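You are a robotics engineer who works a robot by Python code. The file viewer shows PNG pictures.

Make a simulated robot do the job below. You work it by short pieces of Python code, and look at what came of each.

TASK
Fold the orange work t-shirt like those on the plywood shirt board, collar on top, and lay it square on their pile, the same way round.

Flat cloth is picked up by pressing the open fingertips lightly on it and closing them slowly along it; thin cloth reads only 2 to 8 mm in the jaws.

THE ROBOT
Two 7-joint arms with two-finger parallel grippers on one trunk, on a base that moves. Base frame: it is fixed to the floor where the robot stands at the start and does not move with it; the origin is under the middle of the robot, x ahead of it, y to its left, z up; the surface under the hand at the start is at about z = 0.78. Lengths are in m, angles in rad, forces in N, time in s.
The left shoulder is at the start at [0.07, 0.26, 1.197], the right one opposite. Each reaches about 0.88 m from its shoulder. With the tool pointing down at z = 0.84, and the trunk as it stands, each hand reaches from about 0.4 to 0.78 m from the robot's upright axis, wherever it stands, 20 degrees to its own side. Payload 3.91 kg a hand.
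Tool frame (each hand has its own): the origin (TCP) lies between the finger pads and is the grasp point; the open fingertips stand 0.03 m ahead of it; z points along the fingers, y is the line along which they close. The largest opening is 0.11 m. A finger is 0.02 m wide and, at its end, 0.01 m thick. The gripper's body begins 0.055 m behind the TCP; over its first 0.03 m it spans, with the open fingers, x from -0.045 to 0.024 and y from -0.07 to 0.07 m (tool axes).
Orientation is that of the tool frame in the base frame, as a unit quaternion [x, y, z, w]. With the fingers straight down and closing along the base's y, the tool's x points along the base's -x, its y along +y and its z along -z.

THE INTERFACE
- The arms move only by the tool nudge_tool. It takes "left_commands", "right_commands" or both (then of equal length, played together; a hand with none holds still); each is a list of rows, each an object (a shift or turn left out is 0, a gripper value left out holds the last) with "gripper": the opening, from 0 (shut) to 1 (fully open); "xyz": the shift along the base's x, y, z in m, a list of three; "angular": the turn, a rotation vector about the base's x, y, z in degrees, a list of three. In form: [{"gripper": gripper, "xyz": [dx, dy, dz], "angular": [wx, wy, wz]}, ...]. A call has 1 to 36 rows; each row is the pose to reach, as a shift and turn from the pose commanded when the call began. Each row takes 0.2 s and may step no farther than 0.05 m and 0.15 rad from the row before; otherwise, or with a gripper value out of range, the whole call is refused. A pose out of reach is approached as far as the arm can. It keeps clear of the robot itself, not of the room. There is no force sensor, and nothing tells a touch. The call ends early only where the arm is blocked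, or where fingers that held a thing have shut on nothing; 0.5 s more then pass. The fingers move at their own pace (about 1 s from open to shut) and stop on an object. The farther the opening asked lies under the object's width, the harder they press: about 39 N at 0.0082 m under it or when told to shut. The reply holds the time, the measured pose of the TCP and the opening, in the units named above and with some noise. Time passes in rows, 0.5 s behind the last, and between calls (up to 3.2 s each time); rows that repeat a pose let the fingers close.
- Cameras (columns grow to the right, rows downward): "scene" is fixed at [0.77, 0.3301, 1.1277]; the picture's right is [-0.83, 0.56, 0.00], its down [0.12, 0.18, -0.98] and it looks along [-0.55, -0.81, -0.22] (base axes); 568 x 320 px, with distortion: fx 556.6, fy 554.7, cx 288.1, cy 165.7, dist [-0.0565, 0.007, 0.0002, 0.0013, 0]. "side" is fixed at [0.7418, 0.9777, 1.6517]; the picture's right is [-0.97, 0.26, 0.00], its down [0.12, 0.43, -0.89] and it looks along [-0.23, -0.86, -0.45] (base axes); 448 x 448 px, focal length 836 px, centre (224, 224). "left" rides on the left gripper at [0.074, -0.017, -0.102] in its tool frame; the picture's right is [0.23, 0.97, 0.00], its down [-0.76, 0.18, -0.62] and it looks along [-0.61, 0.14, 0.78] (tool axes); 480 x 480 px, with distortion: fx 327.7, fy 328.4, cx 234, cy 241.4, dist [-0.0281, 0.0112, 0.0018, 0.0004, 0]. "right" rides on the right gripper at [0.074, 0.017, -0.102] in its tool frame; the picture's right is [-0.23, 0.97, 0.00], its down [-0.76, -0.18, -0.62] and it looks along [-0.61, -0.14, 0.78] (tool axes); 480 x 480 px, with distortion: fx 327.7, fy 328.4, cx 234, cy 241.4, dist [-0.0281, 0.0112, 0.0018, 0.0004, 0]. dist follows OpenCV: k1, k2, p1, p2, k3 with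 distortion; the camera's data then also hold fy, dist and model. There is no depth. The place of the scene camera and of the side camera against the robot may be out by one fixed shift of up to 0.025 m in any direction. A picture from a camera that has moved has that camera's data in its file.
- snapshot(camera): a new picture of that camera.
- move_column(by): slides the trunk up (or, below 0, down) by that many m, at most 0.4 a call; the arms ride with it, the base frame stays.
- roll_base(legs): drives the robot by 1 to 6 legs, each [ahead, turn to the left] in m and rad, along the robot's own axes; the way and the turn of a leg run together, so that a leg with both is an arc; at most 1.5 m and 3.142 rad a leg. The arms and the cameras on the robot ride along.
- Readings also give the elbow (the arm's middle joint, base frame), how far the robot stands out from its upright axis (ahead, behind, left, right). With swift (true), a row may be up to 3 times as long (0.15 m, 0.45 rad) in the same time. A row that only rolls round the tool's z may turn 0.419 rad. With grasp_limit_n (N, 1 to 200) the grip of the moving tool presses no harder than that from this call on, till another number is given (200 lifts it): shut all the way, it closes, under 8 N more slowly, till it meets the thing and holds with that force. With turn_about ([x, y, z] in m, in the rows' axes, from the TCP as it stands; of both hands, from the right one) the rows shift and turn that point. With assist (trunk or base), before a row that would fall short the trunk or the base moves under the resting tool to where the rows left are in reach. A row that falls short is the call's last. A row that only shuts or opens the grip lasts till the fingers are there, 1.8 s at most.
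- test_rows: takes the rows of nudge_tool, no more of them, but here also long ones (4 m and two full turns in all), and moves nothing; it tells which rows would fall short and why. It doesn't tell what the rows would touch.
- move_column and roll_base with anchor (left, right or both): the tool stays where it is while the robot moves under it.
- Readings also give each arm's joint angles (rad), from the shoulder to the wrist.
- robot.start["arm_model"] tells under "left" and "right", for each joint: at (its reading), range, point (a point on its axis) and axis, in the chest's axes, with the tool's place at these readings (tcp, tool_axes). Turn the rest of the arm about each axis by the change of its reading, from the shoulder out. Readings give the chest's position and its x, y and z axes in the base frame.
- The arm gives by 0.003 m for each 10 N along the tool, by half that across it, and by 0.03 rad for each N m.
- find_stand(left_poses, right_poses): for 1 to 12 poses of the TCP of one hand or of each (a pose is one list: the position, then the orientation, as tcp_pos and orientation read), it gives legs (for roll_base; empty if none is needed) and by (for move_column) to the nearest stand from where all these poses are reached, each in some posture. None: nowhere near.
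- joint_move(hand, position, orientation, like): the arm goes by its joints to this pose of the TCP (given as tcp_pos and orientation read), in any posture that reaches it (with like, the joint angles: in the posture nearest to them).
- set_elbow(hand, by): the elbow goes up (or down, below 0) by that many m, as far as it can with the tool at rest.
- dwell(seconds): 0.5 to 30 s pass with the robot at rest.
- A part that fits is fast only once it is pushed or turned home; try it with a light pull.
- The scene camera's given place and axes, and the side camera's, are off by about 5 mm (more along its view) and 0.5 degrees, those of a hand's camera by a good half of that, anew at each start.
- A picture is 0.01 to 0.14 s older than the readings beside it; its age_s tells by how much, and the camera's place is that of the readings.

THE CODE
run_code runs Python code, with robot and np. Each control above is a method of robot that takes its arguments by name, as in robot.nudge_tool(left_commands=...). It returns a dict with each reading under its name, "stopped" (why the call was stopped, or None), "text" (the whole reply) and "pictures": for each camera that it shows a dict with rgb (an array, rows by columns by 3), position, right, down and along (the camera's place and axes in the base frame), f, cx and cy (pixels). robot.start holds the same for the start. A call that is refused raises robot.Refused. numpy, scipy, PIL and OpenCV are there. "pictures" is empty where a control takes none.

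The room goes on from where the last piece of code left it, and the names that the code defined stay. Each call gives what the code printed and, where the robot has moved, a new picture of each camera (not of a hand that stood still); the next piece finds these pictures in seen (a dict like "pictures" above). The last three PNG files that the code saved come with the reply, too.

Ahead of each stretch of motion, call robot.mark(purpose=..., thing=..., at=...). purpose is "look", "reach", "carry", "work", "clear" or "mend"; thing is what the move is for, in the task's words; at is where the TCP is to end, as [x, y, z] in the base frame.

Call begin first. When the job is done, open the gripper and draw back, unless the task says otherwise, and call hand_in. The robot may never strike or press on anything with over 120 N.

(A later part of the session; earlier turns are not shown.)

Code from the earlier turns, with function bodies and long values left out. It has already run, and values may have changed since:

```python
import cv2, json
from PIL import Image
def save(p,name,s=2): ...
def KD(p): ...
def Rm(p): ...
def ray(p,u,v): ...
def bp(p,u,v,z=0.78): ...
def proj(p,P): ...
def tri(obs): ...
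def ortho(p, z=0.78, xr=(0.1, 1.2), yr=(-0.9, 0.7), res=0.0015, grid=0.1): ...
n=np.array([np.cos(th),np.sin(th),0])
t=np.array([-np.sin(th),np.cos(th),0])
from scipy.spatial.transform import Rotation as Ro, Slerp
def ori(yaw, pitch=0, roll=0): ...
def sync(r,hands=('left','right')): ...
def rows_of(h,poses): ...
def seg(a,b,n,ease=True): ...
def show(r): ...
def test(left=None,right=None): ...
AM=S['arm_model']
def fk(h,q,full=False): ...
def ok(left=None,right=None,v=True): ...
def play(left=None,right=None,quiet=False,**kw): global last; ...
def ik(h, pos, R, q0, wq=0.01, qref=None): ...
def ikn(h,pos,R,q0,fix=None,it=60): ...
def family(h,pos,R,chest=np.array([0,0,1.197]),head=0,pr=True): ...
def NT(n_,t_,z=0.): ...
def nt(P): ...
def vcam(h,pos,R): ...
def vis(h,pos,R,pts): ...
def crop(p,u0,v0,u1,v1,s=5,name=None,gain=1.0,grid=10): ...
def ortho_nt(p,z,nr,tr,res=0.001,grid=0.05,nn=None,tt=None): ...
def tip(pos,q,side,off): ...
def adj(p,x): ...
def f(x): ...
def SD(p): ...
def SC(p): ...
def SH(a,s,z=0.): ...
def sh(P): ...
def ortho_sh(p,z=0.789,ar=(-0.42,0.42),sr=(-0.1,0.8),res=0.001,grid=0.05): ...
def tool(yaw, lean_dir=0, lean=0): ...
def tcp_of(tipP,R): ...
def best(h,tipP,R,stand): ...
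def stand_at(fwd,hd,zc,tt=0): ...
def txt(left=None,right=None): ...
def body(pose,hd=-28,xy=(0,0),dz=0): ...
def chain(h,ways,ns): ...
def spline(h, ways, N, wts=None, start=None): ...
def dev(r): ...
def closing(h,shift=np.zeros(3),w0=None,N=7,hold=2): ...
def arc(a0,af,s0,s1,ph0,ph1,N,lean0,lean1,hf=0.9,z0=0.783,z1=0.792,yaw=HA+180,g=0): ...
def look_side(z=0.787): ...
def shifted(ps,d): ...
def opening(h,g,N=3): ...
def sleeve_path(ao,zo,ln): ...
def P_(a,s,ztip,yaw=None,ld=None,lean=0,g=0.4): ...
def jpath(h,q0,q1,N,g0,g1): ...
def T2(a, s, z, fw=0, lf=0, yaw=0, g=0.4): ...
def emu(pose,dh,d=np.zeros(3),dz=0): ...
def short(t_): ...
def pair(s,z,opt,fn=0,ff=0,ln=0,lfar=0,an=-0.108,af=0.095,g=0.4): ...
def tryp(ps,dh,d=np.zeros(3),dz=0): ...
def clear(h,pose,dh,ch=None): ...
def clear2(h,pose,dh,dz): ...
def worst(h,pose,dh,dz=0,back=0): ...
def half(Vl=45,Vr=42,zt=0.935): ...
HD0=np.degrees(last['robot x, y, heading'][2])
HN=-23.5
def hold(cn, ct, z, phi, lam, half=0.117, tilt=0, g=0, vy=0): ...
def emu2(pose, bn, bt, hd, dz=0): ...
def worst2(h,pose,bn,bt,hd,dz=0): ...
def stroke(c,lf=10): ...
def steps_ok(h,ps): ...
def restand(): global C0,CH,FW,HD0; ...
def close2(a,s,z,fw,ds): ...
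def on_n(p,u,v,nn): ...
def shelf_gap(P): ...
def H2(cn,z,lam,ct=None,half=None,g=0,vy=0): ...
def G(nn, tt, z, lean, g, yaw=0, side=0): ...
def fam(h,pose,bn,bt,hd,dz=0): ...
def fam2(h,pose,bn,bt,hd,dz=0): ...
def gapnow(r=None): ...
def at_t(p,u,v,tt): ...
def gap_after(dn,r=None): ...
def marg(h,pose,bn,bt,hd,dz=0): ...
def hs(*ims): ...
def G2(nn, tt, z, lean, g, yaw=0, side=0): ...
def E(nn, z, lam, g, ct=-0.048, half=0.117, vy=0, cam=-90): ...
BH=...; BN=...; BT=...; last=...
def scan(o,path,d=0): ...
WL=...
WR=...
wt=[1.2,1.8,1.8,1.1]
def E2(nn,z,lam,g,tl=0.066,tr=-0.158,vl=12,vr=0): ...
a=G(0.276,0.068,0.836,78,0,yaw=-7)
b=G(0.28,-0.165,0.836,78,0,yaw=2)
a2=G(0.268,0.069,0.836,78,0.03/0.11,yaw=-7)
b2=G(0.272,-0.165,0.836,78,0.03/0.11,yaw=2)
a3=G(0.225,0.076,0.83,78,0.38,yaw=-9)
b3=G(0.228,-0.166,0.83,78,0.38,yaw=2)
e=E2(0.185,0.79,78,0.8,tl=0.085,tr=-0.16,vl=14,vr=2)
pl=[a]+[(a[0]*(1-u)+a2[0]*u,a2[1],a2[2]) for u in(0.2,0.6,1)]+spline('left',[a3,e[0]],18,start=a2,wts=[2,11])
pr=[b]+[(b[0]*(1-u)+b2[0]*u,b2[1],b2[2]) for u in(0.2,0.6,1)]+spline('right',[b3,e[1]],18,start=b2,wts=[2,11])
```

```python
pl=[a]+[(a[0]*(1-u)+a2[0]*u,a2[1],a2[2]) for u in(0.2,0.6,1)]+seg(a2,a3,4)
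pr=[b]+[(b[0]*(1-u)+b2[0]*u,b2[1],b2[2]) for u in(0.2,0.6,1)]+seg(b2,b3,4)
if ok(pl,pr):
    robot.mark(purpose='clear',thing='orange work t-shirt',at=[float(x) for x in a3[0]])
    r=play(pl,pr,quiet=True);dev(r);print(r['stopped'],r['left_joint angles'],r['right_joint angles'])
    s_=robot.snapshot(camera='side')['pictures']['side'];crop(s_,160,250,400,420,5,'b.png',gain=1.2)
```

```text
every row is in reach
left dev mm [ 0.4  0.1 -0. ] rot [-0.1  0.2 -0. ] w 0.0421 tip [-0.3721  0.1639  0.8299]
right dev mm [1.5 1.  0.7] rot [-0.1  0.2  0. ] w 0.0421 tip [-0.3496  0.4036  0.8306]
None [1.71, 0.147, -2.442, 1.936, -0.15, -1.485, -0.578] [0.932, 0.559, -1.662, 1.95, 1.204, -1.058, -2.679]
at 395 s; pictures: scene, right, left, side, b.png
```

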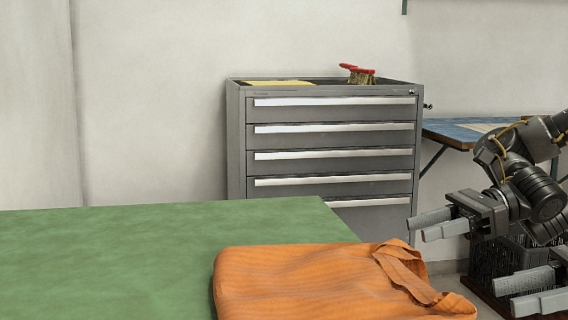

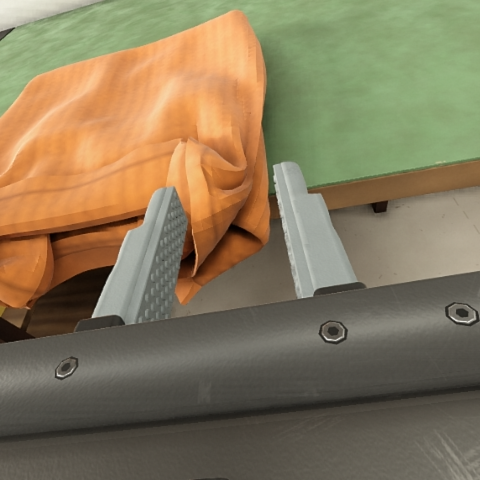

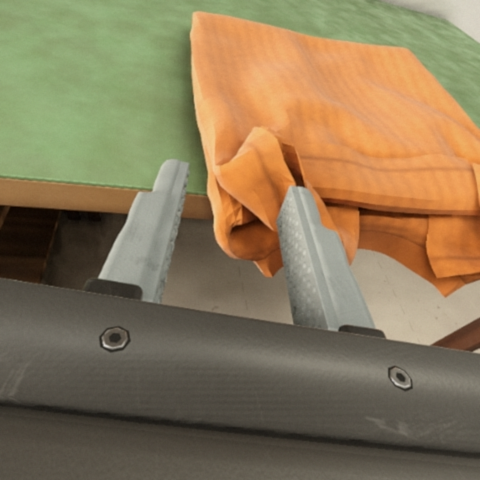

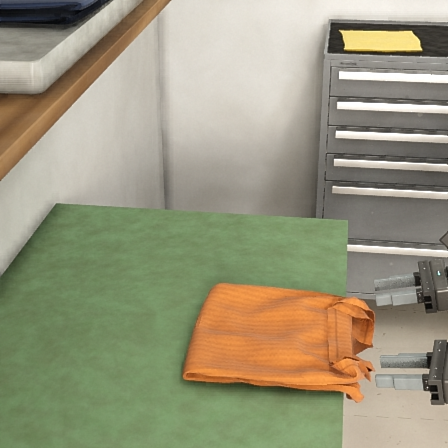

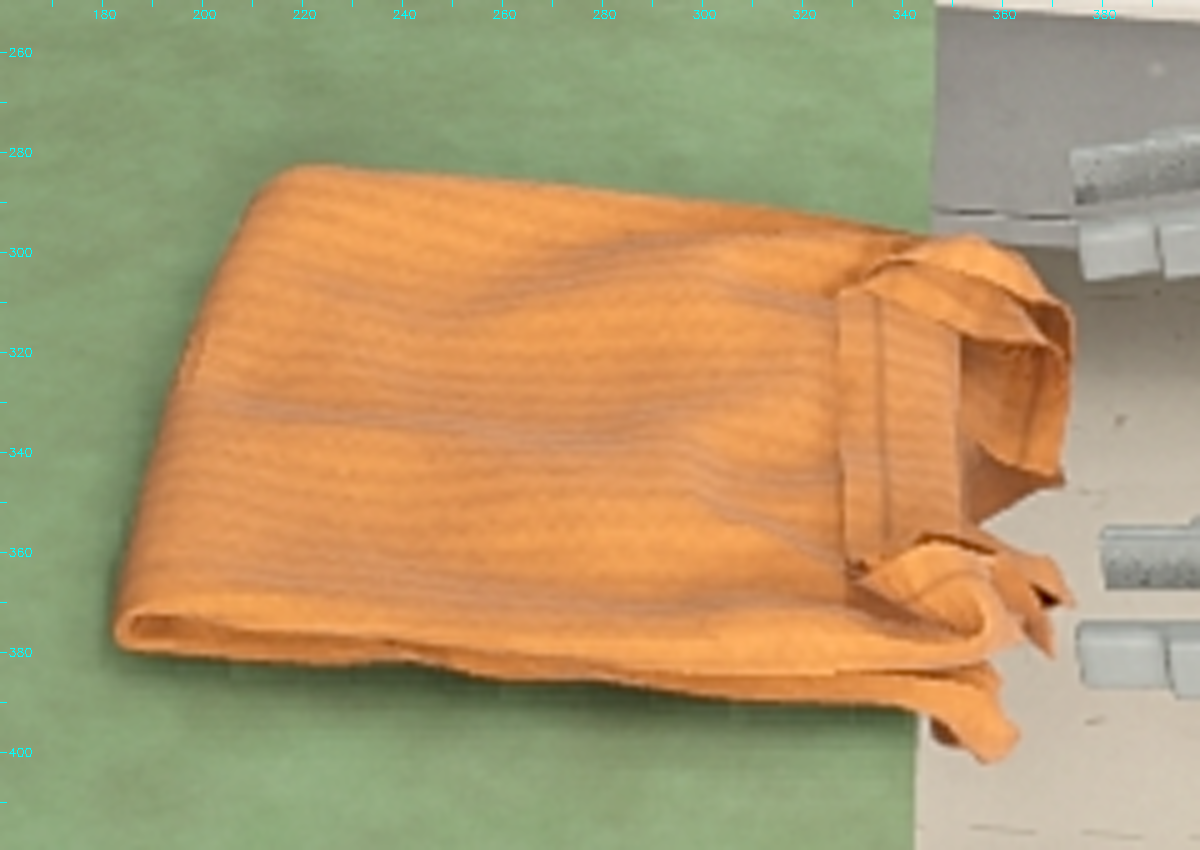

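```python
g_=0.05/0.11
def SW(tt,yw): return [G(0.285,tt+0.01*np.sign(tt),0.868,55,g_,yaw=yw),G(0.325,tt,0.84,28,g_,yaw=yw/2),G(0.326,tt,0.801,24,g_),G(0.275,tt,0.797,24,g_),G(0.215,tt,0.787,27,g_),G(0.19,tt,0.80,32,g_)]
wt=[3.2,3.4,1.3,1.6,1.6,0.9]
pl=spline('left',SW(0.045,-6),26,wts=wt);pr=spline('right',SW(-0.137,2),26,wts=wt)
print(steps_ok('left',pl),steps_ok('right',pr),txt(pl,pr))
if steps_ok('left',pl) and steps_ok('right',pr) and ok(pl,pr):
    robot.mark(purpose='work',thing='orange work t-shirt',at=[float(x) for x in pl[-1][0]])
    r=play(pl,pr,quiet=True);dev(r);print(r['stopped'],r['left_joint angles'],r['right_joint angles'])
    s_=robot.snapshot(camera='side')['pictures']['side'];crop(s_,160,250,400,420,5,'b.png',gain=1.2)
```

```text
True True every row is in reach
every row is in reach
left dev mm [-0.1  0.4 -0. ] rot [ 0.   0.1 -0. ] w 0.051 tip [-0.4052  0.1976  0.7999]
right dev mm [0.3 0.8 0.6] rot [ 0.  -0.3  0.1] w 0.0505 tip [-0.3906  0.3783  0.8006]
None [1.574, 0.105, -1.669, 1.641, -1.463, -0.56, -0.021] [0.508, -0.222, -0.003, 1.902, -0.661, -1.918, -2.534]
at 401 s; pictures: scene, right, left, side, b.png
```

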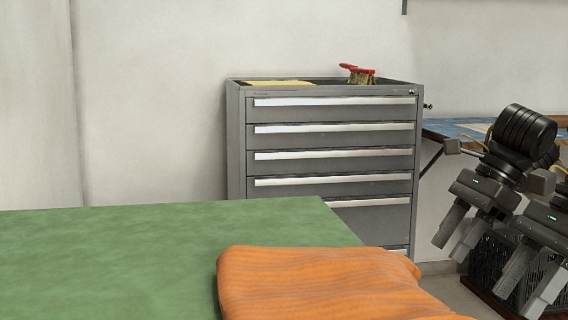

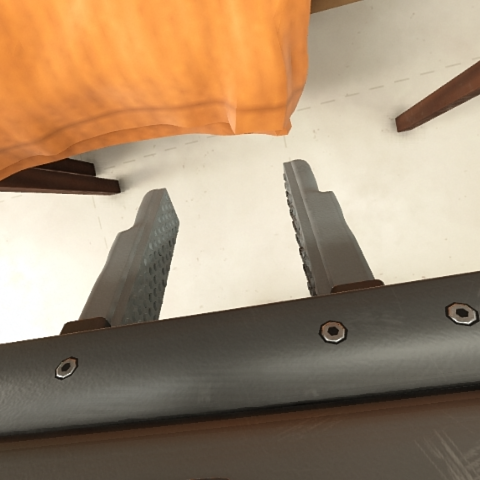

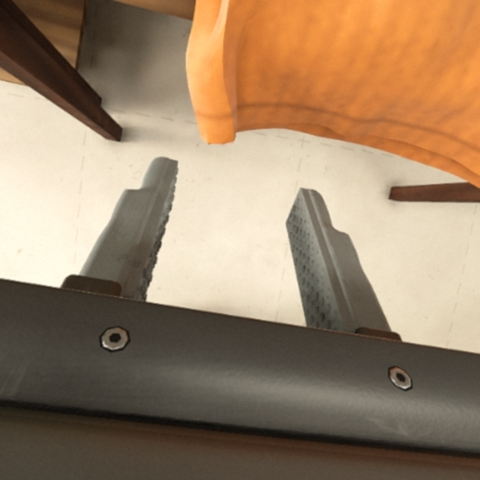

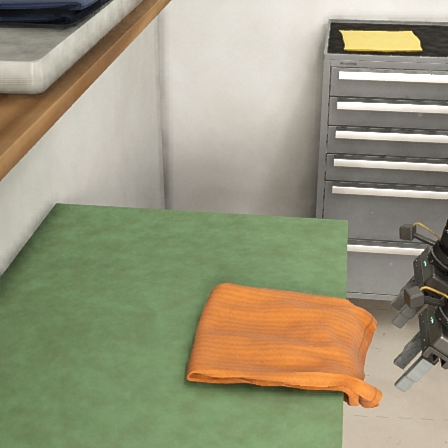

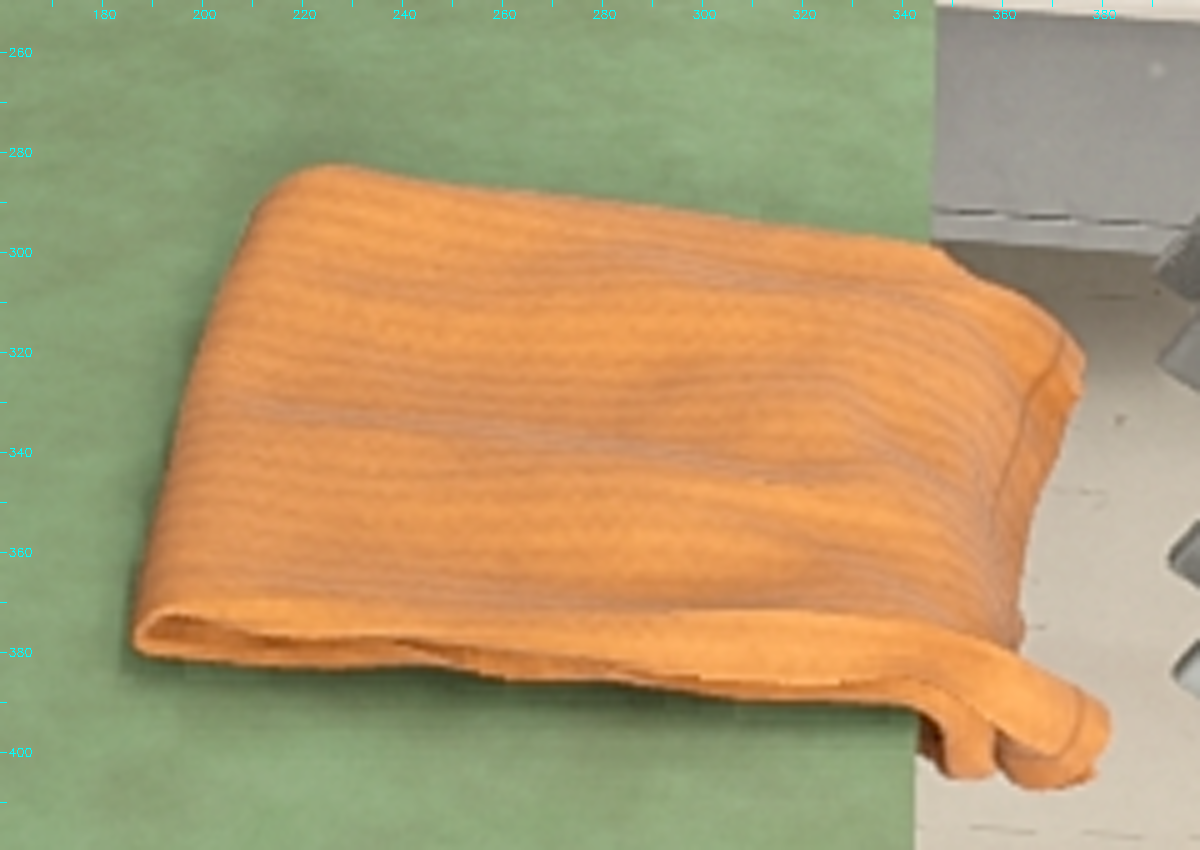

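```python
pr_=robot.snapshot(camera='right')['pictures']['right'];pl_=robot.snapshot(camera='left')['pictures']['left'];c_=robot.snapshot(camera='scene')['pictures']['scene'];sd=SD(s_);sc=SC(c_)
print('fold',np.round(nt(bp(sd,185.5,377,0.796)),3),np.round(nt(bp(sd,209,292,0.803)),3))
X,e=tri([(sd,376.5,323),(pr_,288,133)]);print('hem R corner',np.round(nt(X),3),e)
X,e=tri([(sd,379,402),(pl_,210,143)]);print('hem L corner',np.round(nt(X),3),e)
print('L side edges',[at_t(sd,u,v,0.086) for u,v in[(260,379),(260,385),(280,382),(280,387),(300,384),(300,389),(355,405)]])
ch=np.array(last['chest position']);Rc=Ro.from_matrix(np.array(last['chest axes']).T)
q0=np.array(last['right_joint angles']);tg=G(0.33,-0.165,0.90,50,0.36)
for q,el_,m in family('right',tg[0],tg[1],ch,HD0,pr=False):
    if m>0.3:
        ps=jpath('right',q0,q,20,0.45,0.36);tips=np.array([nt(p+0.03*R.as_matrix()[:,2]) for p,R,_ in ps])
        print(np.round(q,2),'min z %.3f'%tips[:,2].min(),'t range %.2f %.2f'%(tips[:,1].min(),tips[:,1].max()),'n max %.2f'%tips[:,0].max(),np.round(tips[[3,7,11,15]],2).tolist(),'turn %.2f'%sum((ps[i+1][1]*ps[i][1].inv()).magnitude() for i in range(19)))
print(last['right_elbow'],nt(last['right_elbow']))
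```

```text
fold [0.539 0.091 0.796] [ 0.543 -0.168  0.803]
hem R corner [ 0.221 -0.167  0.761] [array([1.3, 0.4]), array([ 0.1, -4.8])]
hem L corner [0.219 0.059 0.753] [array([1.2, 0.4]), array([ 1.4, -3.4])]
L side edges [array([0.416, 0.086, 0.801]), array([0.416, 0.086, 0.789]), array([0.383, 0.086, 0.799]), array([0.383, 0.086, 0.789]), array([0.35 , 0.086, 0.798]), array([0.35 , 0.086, 0.788]), array([0.26 , 0.086, 0.765])]
[ 1.9   0.35 -2.1   1.58 -0.83 -0.51 -0.42] min z 0.842 t range -0.17 0.12 n max 0.33 [[0.25, -0.01, 0.94], [0.24, 0.09, 1.0], [0.24, 0.11, 0.96], [0.29, 0.02, 0.91]] turn 1.40
[ 1.79  0.41 -1.9   1.56 -0.93 -0.58 -0.52] min z 0.838 t range -0.17 0.08 n max 0.33 [[0.25, -0.03, 0.93], [0.26, 0.06, 0.98], [0.26, 0.08, 0.96], [0.3, -0.0, 0.92]] turn 1.26
[ 1.68  0.44 -1.7   1.54 -1.03 -0.65 -0.62] min z 0.833 t range -0.17 0.04 n max 0.33 [[0.25, -0.05, 0.92], [0.27, 0.02, 0.97], [0.28, 0.04, 0.96], [0.31, -0.02, 0.92]] turn 1.12
[ 1.57  0.45 -1.5   1.53 -1.12 -0.73 -0.71] min z 0.829 t range -0.17 0.01 n max 0.33 [[0.25, -0.07, 0.9], [0.28, -0.01, 0.95], [0.29, 0.01, 0.95], [0.31, -0.05, 0.92]] turn 0.99
[-0.196, -0.095, 0.781] [-0.14186261 -0.16527552  0.781     ]
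at 401 s; pictures: none, as the robot has not moved
```

```python
from scipy.optimize import least_squares
lo,hi=np.array(AM['right']['range']).T
def toolpose(h,q):
    T,A=fk(h,q);return Rc.apply(T)+ch,Rc*Ro.from_matrix(A)
tg=G(0.36,-0.16,0.885,52,0.36)
f_=[x for x in family('right',tg[0],tg[1],ch,HD0,pr=False) if x[2]>0.3];q1=min(f_,key=lambda x:abs(x[0][2]+1.6))[0];print(np.round(q1,2))
N=20
ref=spline('right',[G(0.22,-0.165,0.87,45,0.4),tg],N,wts=[1,1.2])
def res(x):
    Q=np.vstack([q0,x.reshape(N-1,7),q1]);o=[]
    for i in range(1,N):
        p,R=toolpose('right',Q[i]);o+=list((p-ref[i-1][0])*12)+list((R*ref[i-1][1].inv()).as_rotvec()*1.2)
    o+=list((np.diff(Q,2,axis=0)*8).ravel())+list((np.diff(Q,axis=0)*2).ravel())
    return np.array(o)
x0=np.array([q0+(q1-q0)*i/N for i in range(1,N)]).ravel()
sol=least_squares(res,x0,bounds=(np.tile(lo+0.08,N-1),np.tile(hi-0.08,N-1)),max_nfev=40)
Q=np.vstack([sol.x.reshape(N-1,7),q1])
psR=[(*toolpose('right',q),0.45+(0.36-0.45)*(i+1)/N) for i,q in enumerate(Q)]
for q,(p,R,_) in zip(Q,psR): print(np.round(q,2),np.round(nt(p+0.03*R.as_matrix()[:,2]),3),np.round(nt(R.as_matrix()[:,2]),2))
print(steps_ok('right',psR),txt(None,psR))
```

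```text
[ 1.63  0.4  -1.7   1.42 -0.9  -0.67 -0.75]
[ 0.51 -0.19 -0.04  1.92 -0.68 -1.9  -2.47] [ 0.193 -0.139  0.807] [ 0.57 -0.02 -0.82]
[ 0.51 -0.16 -0.08  1.94 -0.7  -1.88 -2.41] [ 0.195 -0.142  0.814] [ 0.6  -0.04 -0.8 ]
[ 0.52 -0.12 -0.12  1.96 -0.72 -1.86 -2.34] [ 0.198 -0.145  0.823] [ 0.64 -0.06 -0.76]
[ 0.52 -0.08 -0.16  1.98 -0.74 -1.83 -2.27] [ 0.202 -0.148  0.831] [ 0.68 -0.08 -0.73]
[ 0.54 -0.03 -0.2   1.99 -0.76 -1.8  -2.19] [ 0.206 -0.151  0.84 ] [ 0.72 -0.09 -0.69]
[ 0.55  0.03 -0.25  2.01 -0.78 -1.76 -2.11] [ 0.211 -0.155  0.849] [ 0.76 -0.1  -0.64]
[ 0.57  0.09 -0.3   2.01 -0.8  -1.72 -2.02] [ 0.216 -0.158  0.857] [ 0.8 -0.1 -0.6]
[ 0.6   0.16 -0.35  2.02 -0.83 -1.67 -1.92] [ 0.222 -0.161  0.864] [ 0.83 -0.1  -0.55]
[ 0.64  0.22 -0.42  2.01 -0.85 -1.61 -1.82] [ 0.229 -0.164  0.869] [ 0.85 -0.09 -0.52]
[ 0.68  0.29 -0.49  2.   -0.88 -1.55 -1.72] [ 0.237 -0.166  0.873] [ 0.87 -0.07 -0.49]
[ 0.74  0.36 -0.57  1.97 -0.9  -1.48 -1.61] [ 0.247 -0.167  0.875] [ 0.88 -0.05 -0.47]
[ 0.82  0.42 -0.66  1.94 -0.92 -1.4  -1.51] [ 0.258 -0.168  0.877] [ 0.89 -0.03 -0.46]
[ 0.9   0.46 -0.76  1.89 -0.94 -1.32 -1.4 ] [ 0.271 -0.168  0.879] [ 0.89 -0.   -0.46]
[ 1.    0.5  -0.87  1.84 -0.95 -1.24 -1.3 ] [ 0.284 -0.167  0.881] [ 0.88  0.02 -0.47]
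[ 1.11  0.52 -0.99  1.77 -0.95 -1.15 -1.21] [ 0.298 -0.166  0.882] [ 0.87  0.03 -0.49]
[ 1.21  0.52 -1.12  1.7  -0.95 -1.06 -1.11] [ 0.312 -0.165  0.883] [ 0.85  0.04 -0.52]
[ 1.32  0.51 -1.25  1.63 -0.95 -0.96 -1.02] [ 0.325 -0.162  0.883] [ 0.84  0.04 -0.54]
[ 1.43  0.49 -1.4   1.56 -0.94 -0.87 -0.93] [ 0.337 -0.16   0.883] [ 0.82  0.04 -0.57]
[ 1.53  0.45 -1.55  1.49 -0.92 -0.77 -0.84] [ 0.348 -0.159  0.883] [ 0.8   0.02 -0.6 ]
[ 1.63  0.4  -1.7   1.42 -0.9  -0.67 -0.75] [ 0.359 -0.163  0.885] [ 0.79 -0.   -0.62]
True every row is in reach
at 401 s; pictures: scene, side
```

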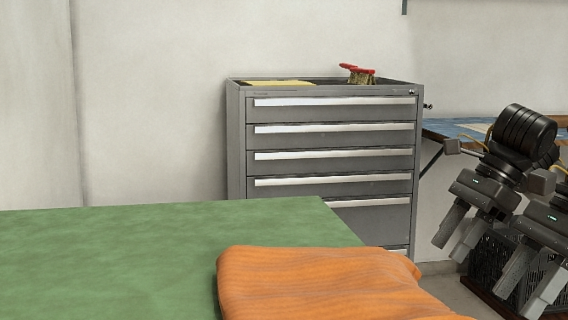

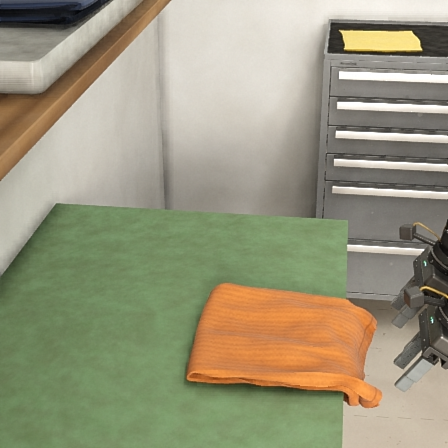

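```python
QQ=np.vstack([q0,Q]);M=15
Qs=[np.array([np.interp(u*N,np.arange(N+1),QQ[:,j]) for j in range(7)]) for u in np.arange(1,M+1)/M]
pr=[(*toolpose('right',q),0.45+(0.36-0.45)*(i+1)/M) for i,q in enumerate(Qs)]
pl=spline('left',[G(0.225,0.06,0.86,42,0.4),G(0.36,0.075,0.885,52,0.36)],M,wts=[1,1.2])
if steps_ok('left',pl) and steps_ok('right',pr) and ok(pl,pr):
    robot.mark(purpose='mend',thing='orange work t-shirt',at=[float(x) for x in G(0.42,0.075,0.81,52,0)[0]])
    r=play(pl,pr,quiet=True);dev(r);print(r['stopped'],r['left_joint angles'],r['right_joint angles'])
    pr_=robot.snapshot(camera='right')['pictures']['right'];pl_=robot.snapshot(camera='left')['pictures']['left']
    hs(ortho_nt(pl_,0.803,(0.30,0.58),(-0.08,0.16),0.0005),ortho_nt(pr_,0.803,(0.30,0.58),(-0.25,-0.01),0.0005)).save('a.png')
```

```text
every row is in reach
left dev mm [0.7 0.  0.1] rot [-0.3  0.1 -0.1] w 0.0392 tip [-0.2371  0.1543  0.8851]
right dev mm [0.8 0.6 0. ] rot [-0.   0.   0.1] w 0.0383 tip [-0.2193  0.3905  0.8849]
None [1.772, 0.108, -1.983, 1.297, -0.911, -0.553, -0.405] [1.009, 0.236, -0.529, 1.41, -0.941, -1.243, -1.714]
at 405 s; pictures: scene, right, left, side, a.png
```

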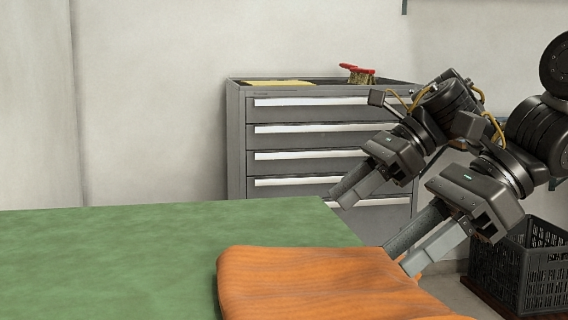

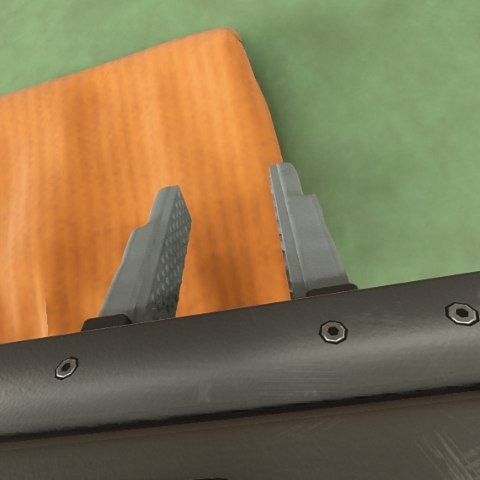

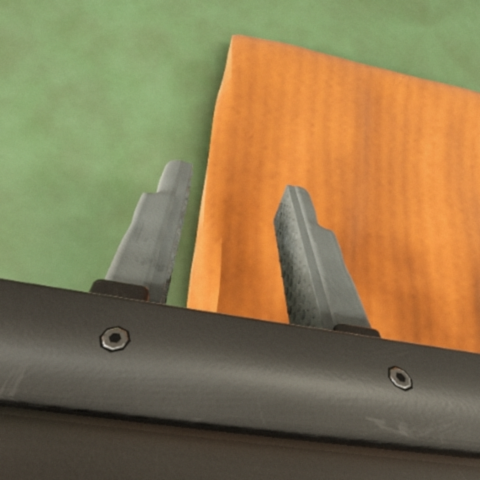

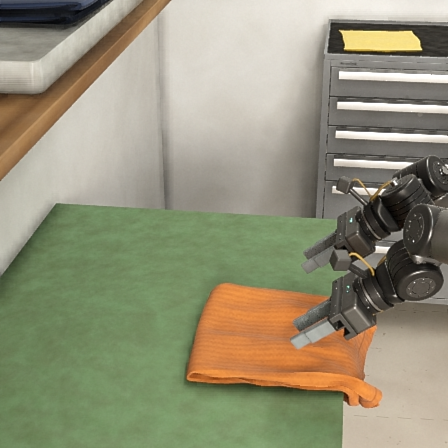

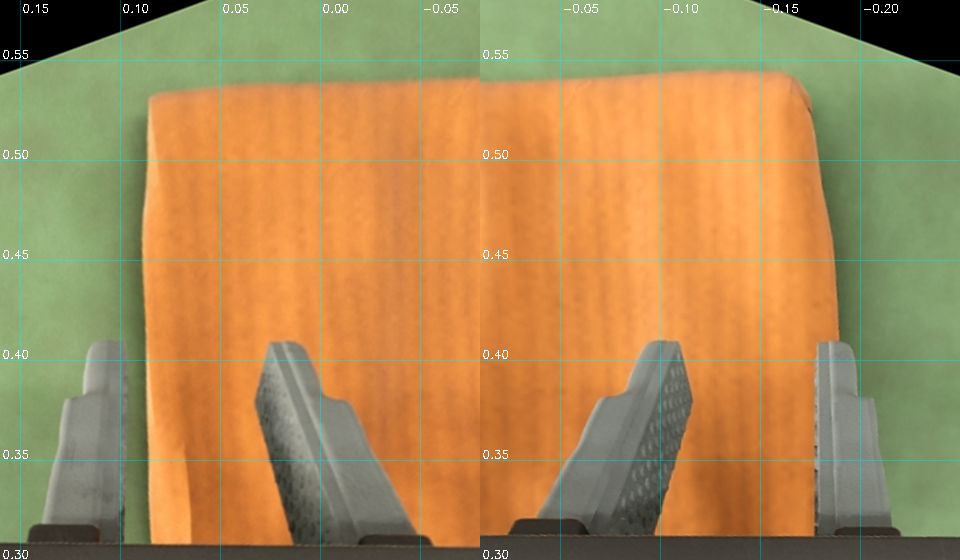

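```python
a=G(0.392,0.075,0.804,54,0.036/0.11,yaw=-4);b=G(0.392,-0.178,0.804,54,0.036/0.11)
pl=spline('left',[G(0.385,0.076,0.835,54,0.036/0.11,yaw=-4),a],5);pr=spline('right',[G(0.385,-0.177,0.835,54,0.036/0.11),b],5)
a2=G(0.428,0.075,0.815,58,0,yaw=-6);b2=G(0.424,-0.178,0.815,58,0)
print(short(txt(pl+seg(a,a2,4),pr+seg(b,b2,4))),nt(last['right_elbow']))
if steps_ok('left',pl) and steps_ok('right',pr) and ok(pl+seg(a,a2,4),pr+seg(b,b2,4)):
    r=play(pl,pr,quiet=True);dev(r)
    if not r['short']:
        r=play(closing('left',N=4),closing('right',N=4),quiet=True);dev(r);print(r['stopped'])
        if r['left_width']>0.001 and r['right_width']>0.001:
            am=G(0.408,0.075,0.816,56,0,yaw=-5);bm=G(0.406,-0.178,0.816,56,0)
            r=play(spline('left',[am,a2],6),spline('right',[bm,b2],6),quiet=True);dev(r);print(r['stopped'],r['right_joint angles'])
        s_=robot.snapshot(camera='side')['pictures']['side'];crop(s_,160,250,400,420,5,'b.png',gain=1.2)
```

```text
OK [-0.02323759 -0.32524147  0.913     ]
every row is in reach
left dev mm [ 0.   0.  -0.2] rot [0.1 0.1 0. ] w 0.0362 tip [-0.2059  0.152   0.8037]
right dev mm [ 0.7  0.8 -0.1] rot [-0.2 -0.1  0.1] w 0.0354 tip [-0.1857  0.4032  0.8039]
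left dev mm [0.  0.  0.5] rot [ 0.1  0.1 -0.1] w 0.0024 tip [-0.2059  0.1521  0.8044]
right dev mm [0.9 1.2 0.2] rot [-0.2 -0.3  0.1] w 0.0027 tip [-0.1856  0.4028  0.8043]
None
left dev mm [-0.3 -0.   0.4] rot [-0.1 -0.1 -0.2] w 0.0024 tip [-0.1701  0.1495  0.8155]
right dev mm [0.6 0.9 0. ] rot [-0.3 -0.1  0.1] w 0.0027 tip [-0.154   0.4007  0.8151]
None [1.059, 0.311, -0.951, 1.131, -0.344, -0.859, -1.916]
at 415 s; pictures: scene, right, left, side, b.png
```

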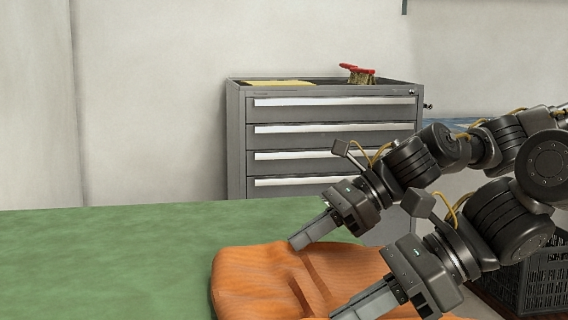

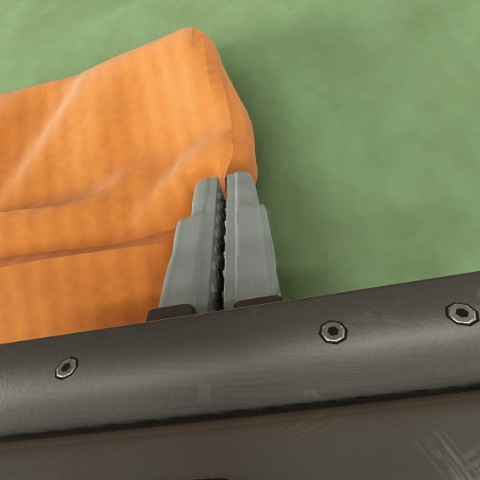

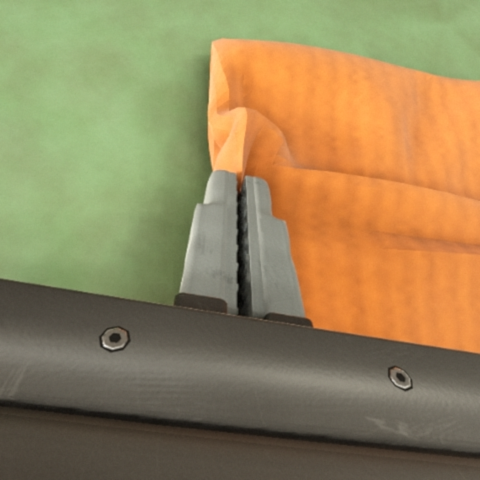

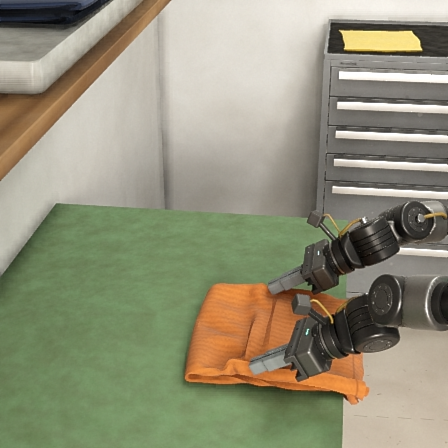

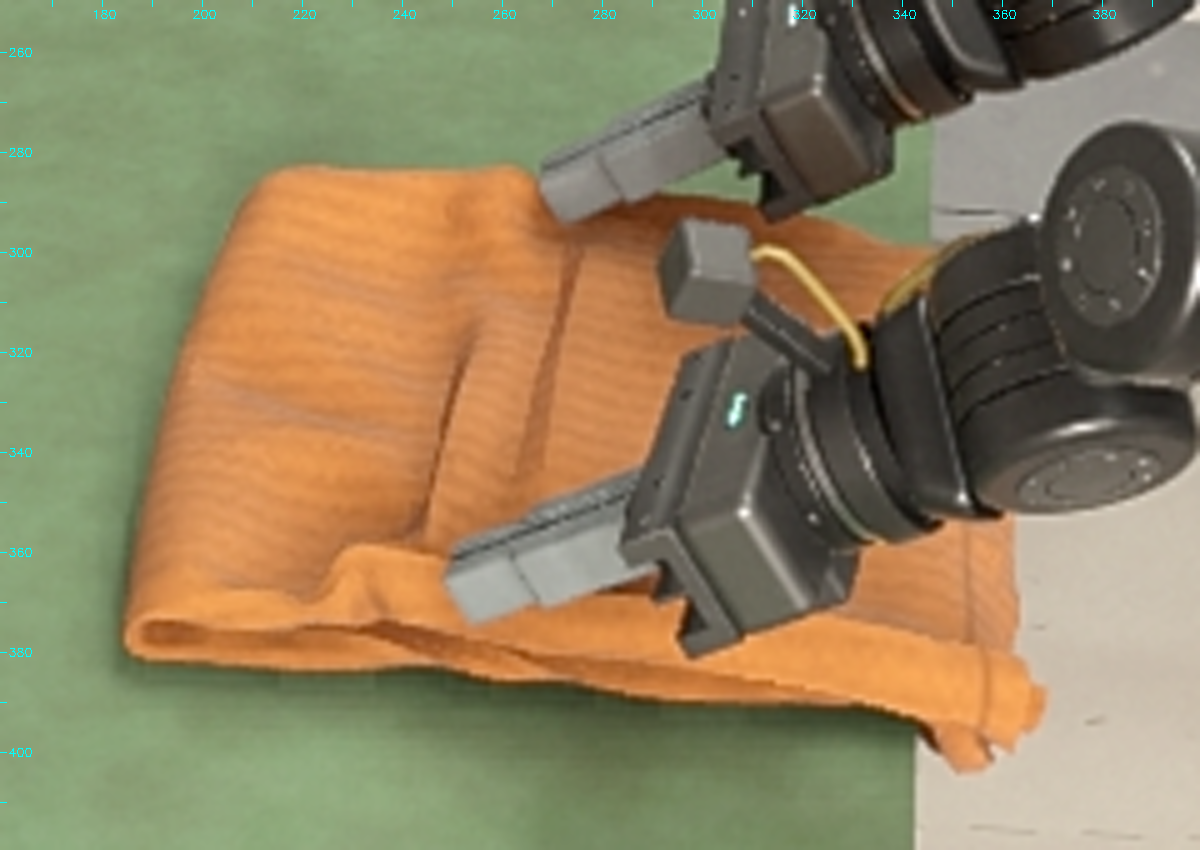

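```python
a=G(0.428,0.075,0.812,58,0.03/0.11,yaw=-6);b=G(0.424,-0.178,0.812,58,0.03/0.11)
a3=G(0.40,0.077,0.852,58,0.3,yaw=-6);b3=G(0.396,-0.178,0.852,58,0.3)
e1=E2(0.225,0.845,74,0.5,tl=0.078,tr=-0.172,vl=15,vr=10);e2=E2(0.203,0.778,80,0.85,tl=0.082,tr=-0.168,vl=18,vr=12)
def mid(p,q,u,dz=0,g=None): return (p[0]*(1-u)+q[0]*u+[0,0,dz],Slerp([0,1],Ro.concatenate([p[1],q[1]]))(u),p[2]*(1-u)+q[2]*u if g is None else g)
m=[mid(a3,e1[0],0.5,0.02,0.33),mid(b3,e1[1],0.5,0.02,0.33)]
wt=[1.5,5.2,5.2,2.5]
pl=[a]*3+spline('left',[a3,m[0],e1[0],e2[0]],22,start=a,wts=wt);pr=[b]*3+spline('right',[b3,m[1],e1[1],e2[1]],22,start=b,wts=wt)
print(steps_ok('left',pl),steps_ok('right',pr),txt(pl,pr))
def lowpts(pose):
    p,R,g=pose;M=R.as_matrix();w=g*0.055+0.01
    P=[p+M@np.array([x,y,0.03]) for x in(-0.01,0.01) for y in(-w,w)]+[p+M@np.array([x,y,z]) for x in(-0.045,0.024) for y in(-0.07,0.07) for z in(-0.055,-0.085)]
    return np.array([nt(x) for x in P])
def clr(ps,nmin=0.228): 
    o=[]
    for p in ps:
        L=lowpts(p);L=L[L[:,0]>nmin];o.append(round(float(L[:,2].min()),3) if len(L) else None)
    return o
print(clr(pl));print(clr(pr))
print(fam2('left',e2[0],BN,BT,BH),fam2('right',e2[1],BN,BT,BH))
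```

```text
True True every row is in reach
[0.804, 0.804, 0.804, 0.818, 0.833, 0.843, 0.844, 0.845, 0.845, 0.844, 0.84, 0.836, 0.843, 0.841, 0.838, 0.834, 0.829, 0.823, 0.819, 0.882, 0.878, None, None, None, None]
[0.804, 0.804, 0.804, 0.818, 0.833, 0.843, 0.844, 0.845, 0.845, 0.845, 0.84, 0.844, 0.843, 0.841, 0.838, 0.834, 0.829, 0.823, 0.885, 0.882, 0.878, None, None, None, None]
0.64 [ 0.6  0.4 -1.3  1.9  0.8 -0.7 -1.1] 0.58 [ 0.7  0.7 -1.5  1.9  0.9 -0.7 -0.9]
at 418 s; pictures: scene, side
```

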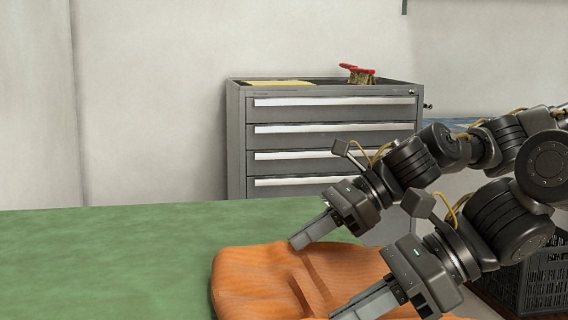

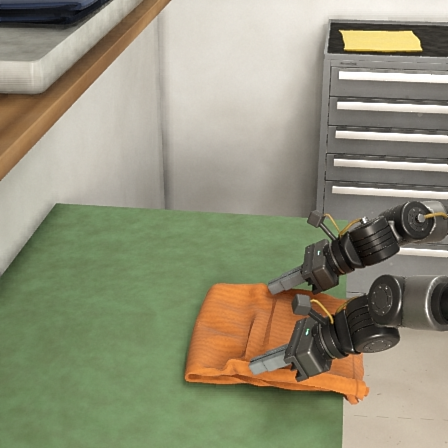

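```python
robot.mark(purpose='reach',thing='orange work t-shirt',at=[float(x) for x in E2(0.274,0.788,80,0)[0][0]])
r=play(pl,pr,quiet=True);dev(r);print(r['stopped'],r['left_joint angles'],r['right_joint angles'])
s_=robot.snapshot(camera='side')['pictures']['side'];crop(s_,160,250,420,440,4,'a.png',gain=1.2)
pr_=robot.snapshot(camera='right')['pictures']['right'];pl_=robot.snapshot(camera='left')['pictures']['left']
Image.fromarray(cv2.resize(np.rot90(pl_['rgb'],1),None,fx=2,fy=2,interpolation=cv2.INTER_CUBIC)).save('b.png');Image.fromarray(cv2.resize(np.rot90(pr_['rgb'],-1),None,fx=2,fy=2,interpolation=cv2.INTER_CUBIC)).save('c.png')
```

```text
left dev mm [0.4 0.4 0.1] rot [ 0.2 -0.3  0.2] w 0.0934 tip [-0.3946  0.1593  0.7781]
right dev mm [ 1.2  0.8 -1. ] rot [-0.1 -0.2 -0.2] w 0.0937 tip [-0.3745  0.408   0.7771]
None [1.265, 0.307, -2.431, 1.81, 1.429, -1.04, -0.689] [0.117, 0.262, -0.401, 1.957, 0.127, -0.6, -1.335]
at 423 s; pictures: scene, right, left, side, a.png, b.png, c.png
```

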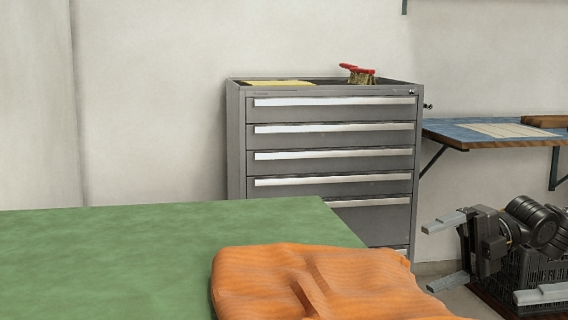

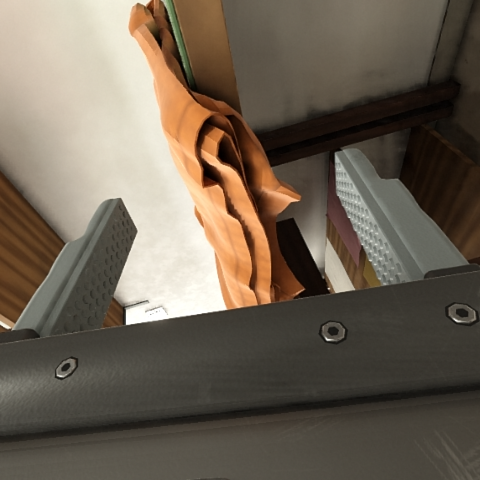

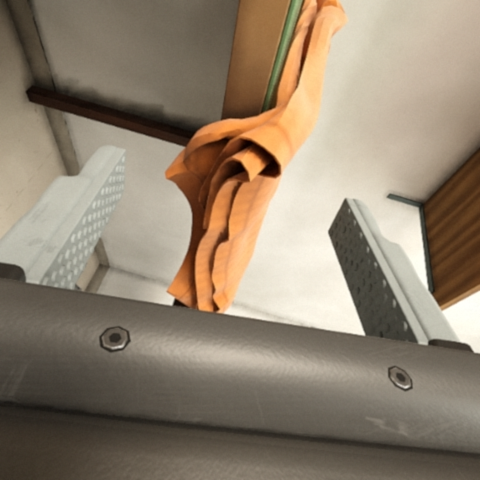

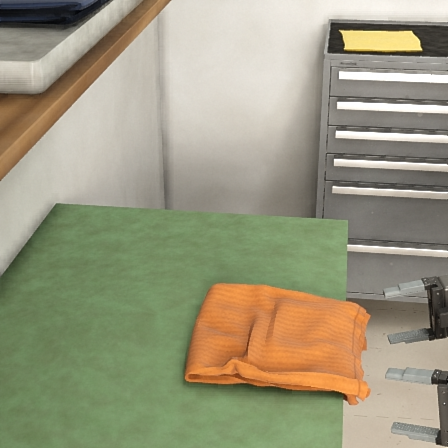

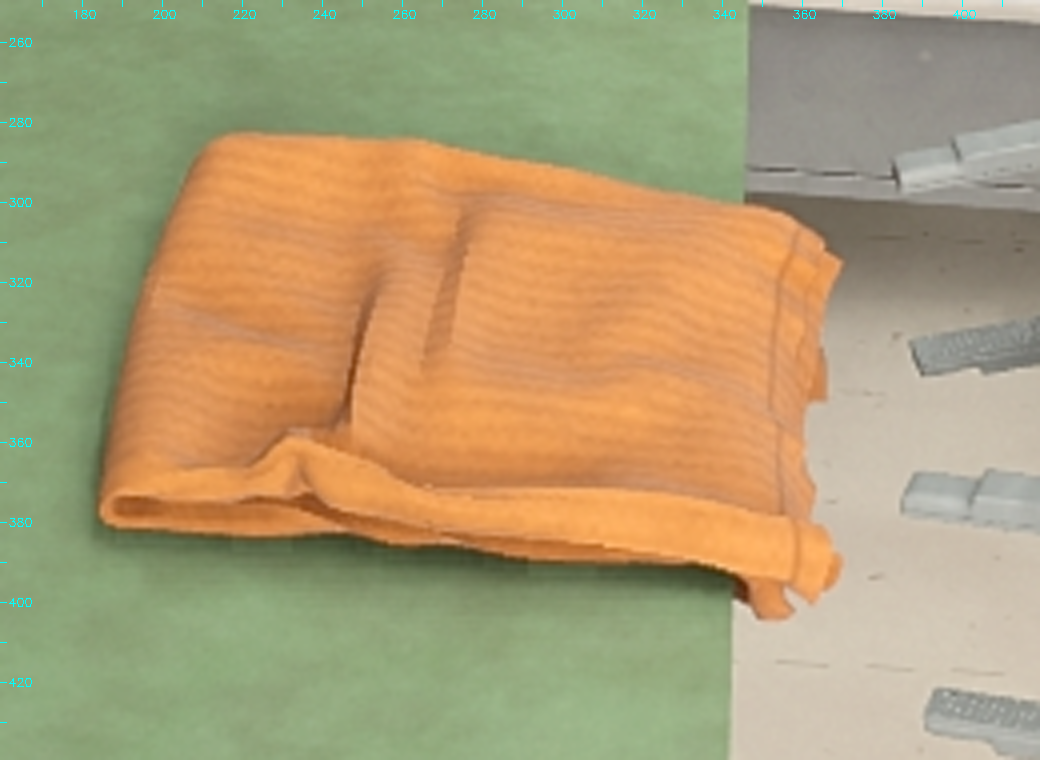

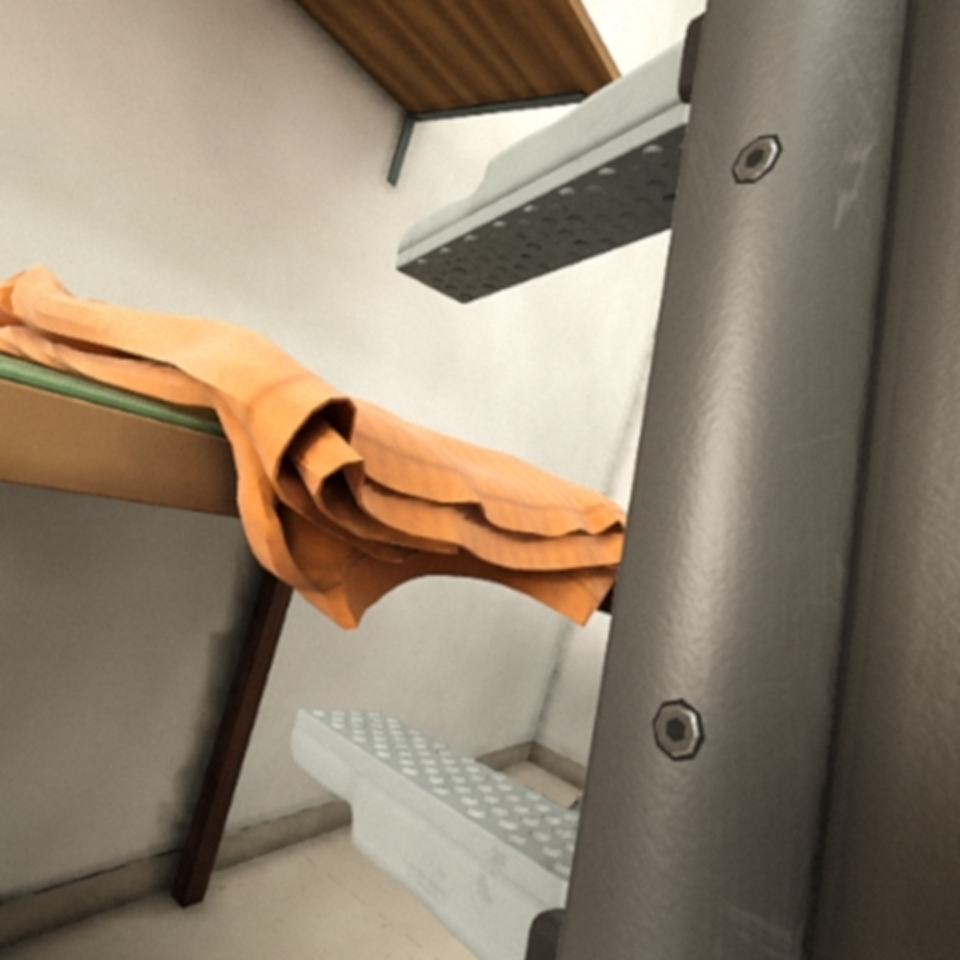

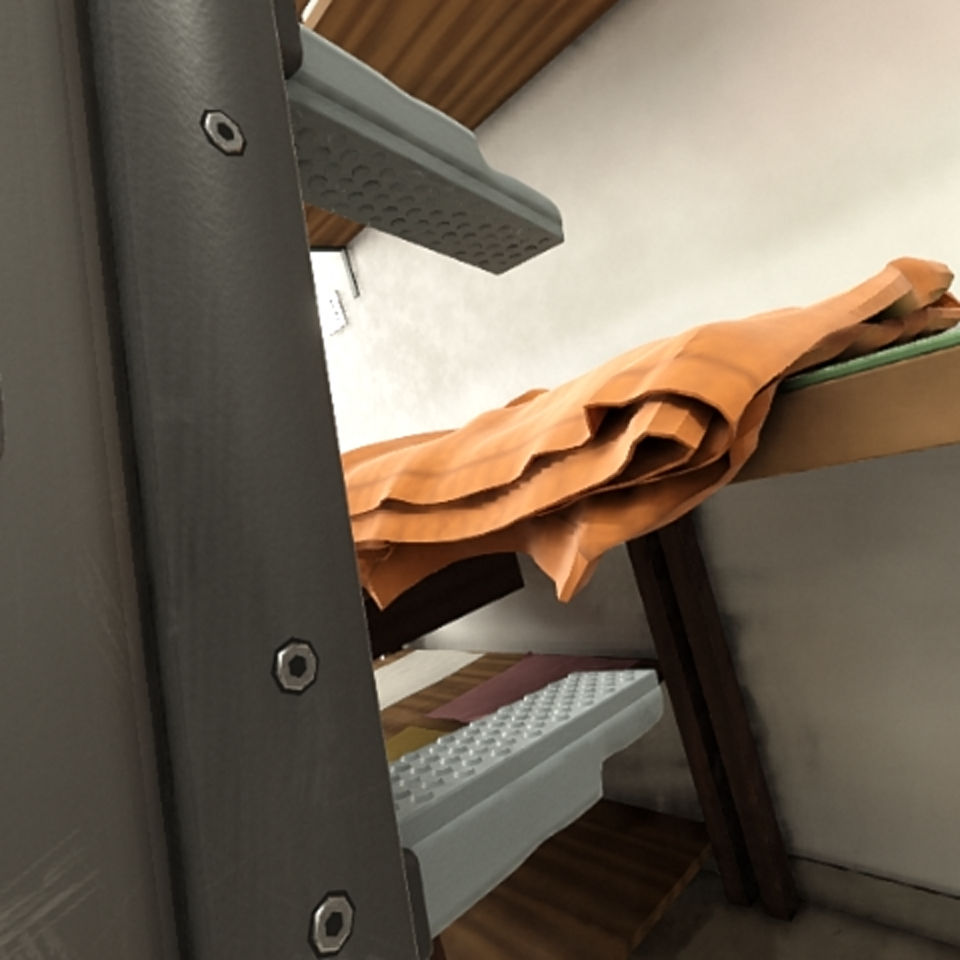

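```python
sd=SD(s_)
X,e=tri([(pl_,166,175),(pr_,304,290)]);print('collar tip L',np.round(nt(X),3),e)
X,e=tri([(pl_,168,292),(pr_,301,199)]);print('collar tip R',np.round(nt(X),3),e)
X,e=tri([(pl_,279,172),(sd,364.5,384)]);print('hem L top',np.round(nt(X),3),e)
X,e=tri([(pl_,240,139),(sd,358,395)]);print('hem L side',np.round(nt(X),3),e)
X,e=tri([(pl_,190,140),(sd,352,404)]);print('shoulder L',np.round(nt(X),3),e)
X,e=tri([(pr_,203,186),(sd,365,311)]);print('hem R top',np.round(nt(X),3),e)
for tt in(0.07,0.08): print('L',tt,[at_t(pl_,u,v,tt) for u,v in[(240,139),(205,125),(190,140),(272,108)]])
for tt in(-0.17,-0.18): print('R',tt,[at_t(pr_,u,v,tt) for u,v in[(213,113),(238,113),(255,133),(197,91)]])
# front view on the plane n=0.26
def front(p,nn_,tr,zr,res=0.0003):
    ts=np.arange(tr[1],tr[0],-res);zs=np.arange(zr[1],zr[0],-res);Z,T=np.meshgrid(zs,ts,indexing='ij')
    uv=proj(p,nn_*n+T.ravel()[:,None]*t+Z.ravel()[:,None]*np.array([0,0,1.])).astype(np.float32)
    im=np.ascontiguousarray(cv2.remap(p['rgb'],uv[:,0].reshape(Z.shape),uv[:,1].reshape(Z.shape),cv2.INTER_CUBIC))
    for y in np.arange(np.ceil(tr[0]/0.02)*0.02,tr[1],0.02):
        c=int((tr[1]-y)/res);cv2.line(im,(c,0),(c,10),(0,255,255),1);cv2.putText(im,'%.2f'%y,(c-14,24),0,0.4,(0,255,255),1)
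    for z in np.arange(np.ceil(zr[0]/0.02)*0.02,zr[1],0.02):
        c=int((zr[1]-z)/res);cv2.line(im,(0,c),(10,c),(0,255,255),1);cv2.putText(im,'%.2f'%z,(12,c+4),0,0.4,(0,255,255),1)
    return im
hs(front(pl_,0.255,(-0.03,0.13),(0.70,0.84)),front(pr_,0.255,(-0.23,-0.07),(0.70,0.84))).save('a.png')
```

```text
collar tip L [0.253 0.027 0.729] [array([3. , 0.2]), array([2.1, 0. ])]
collar tip R [ 0.234 -0.119  0.735] [array([0.9, 0. ]), array([ 1.5, -0.1])]
hem L top [0.246 0.066 0.796] [array([-2. , -3.8]), array([ 0.8, -1.3])]
hem L side [0.256 0.069 0.772] [array([0.9, 1.5]), array([-0.3,  0.5])]
shoulder L [0.264 0.052 0.739] [array([0.3, 0.5]), array([-0.1,  0.2])]
hem R top [ 0.246 -0.144  0.796] [array([-6.7, -2.8]), array([0.7, 2.2])]
L 0.07 [array([0.256, 0.07 , 0.771]), array([0.26 , 0.07 , 0.749]), array([0.243, 0.07 , 0.745]), array([0.296, 0.07 , 0.784])]
L 0.08 [array([0.243, 0.08 , 0.772]), array([0.247, 0.08 , 0.751]), array([0.232, 0.08 , 0.748]), array([0.28 , 0.08 , 0.784])]
R -0.17 [array([ 0.271, -0.17 ,  0.775]), array([ 0.263, -0.17 ,  0.761]), array([ 0.239, -0.17 ,  0.758]), array([ 0.305, -0.17 ,  0.78 ])]
R -0.18 [array([ 0.252, -0.18 ,  0.776]), array([ 0.245, -0.18 ,  0.764]), array([ 0.223, -0.18 ,  0.76 ]), array([ 0.283, -0.18 ,  0.78 ])]
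at 423 s; pictures: a.png
```

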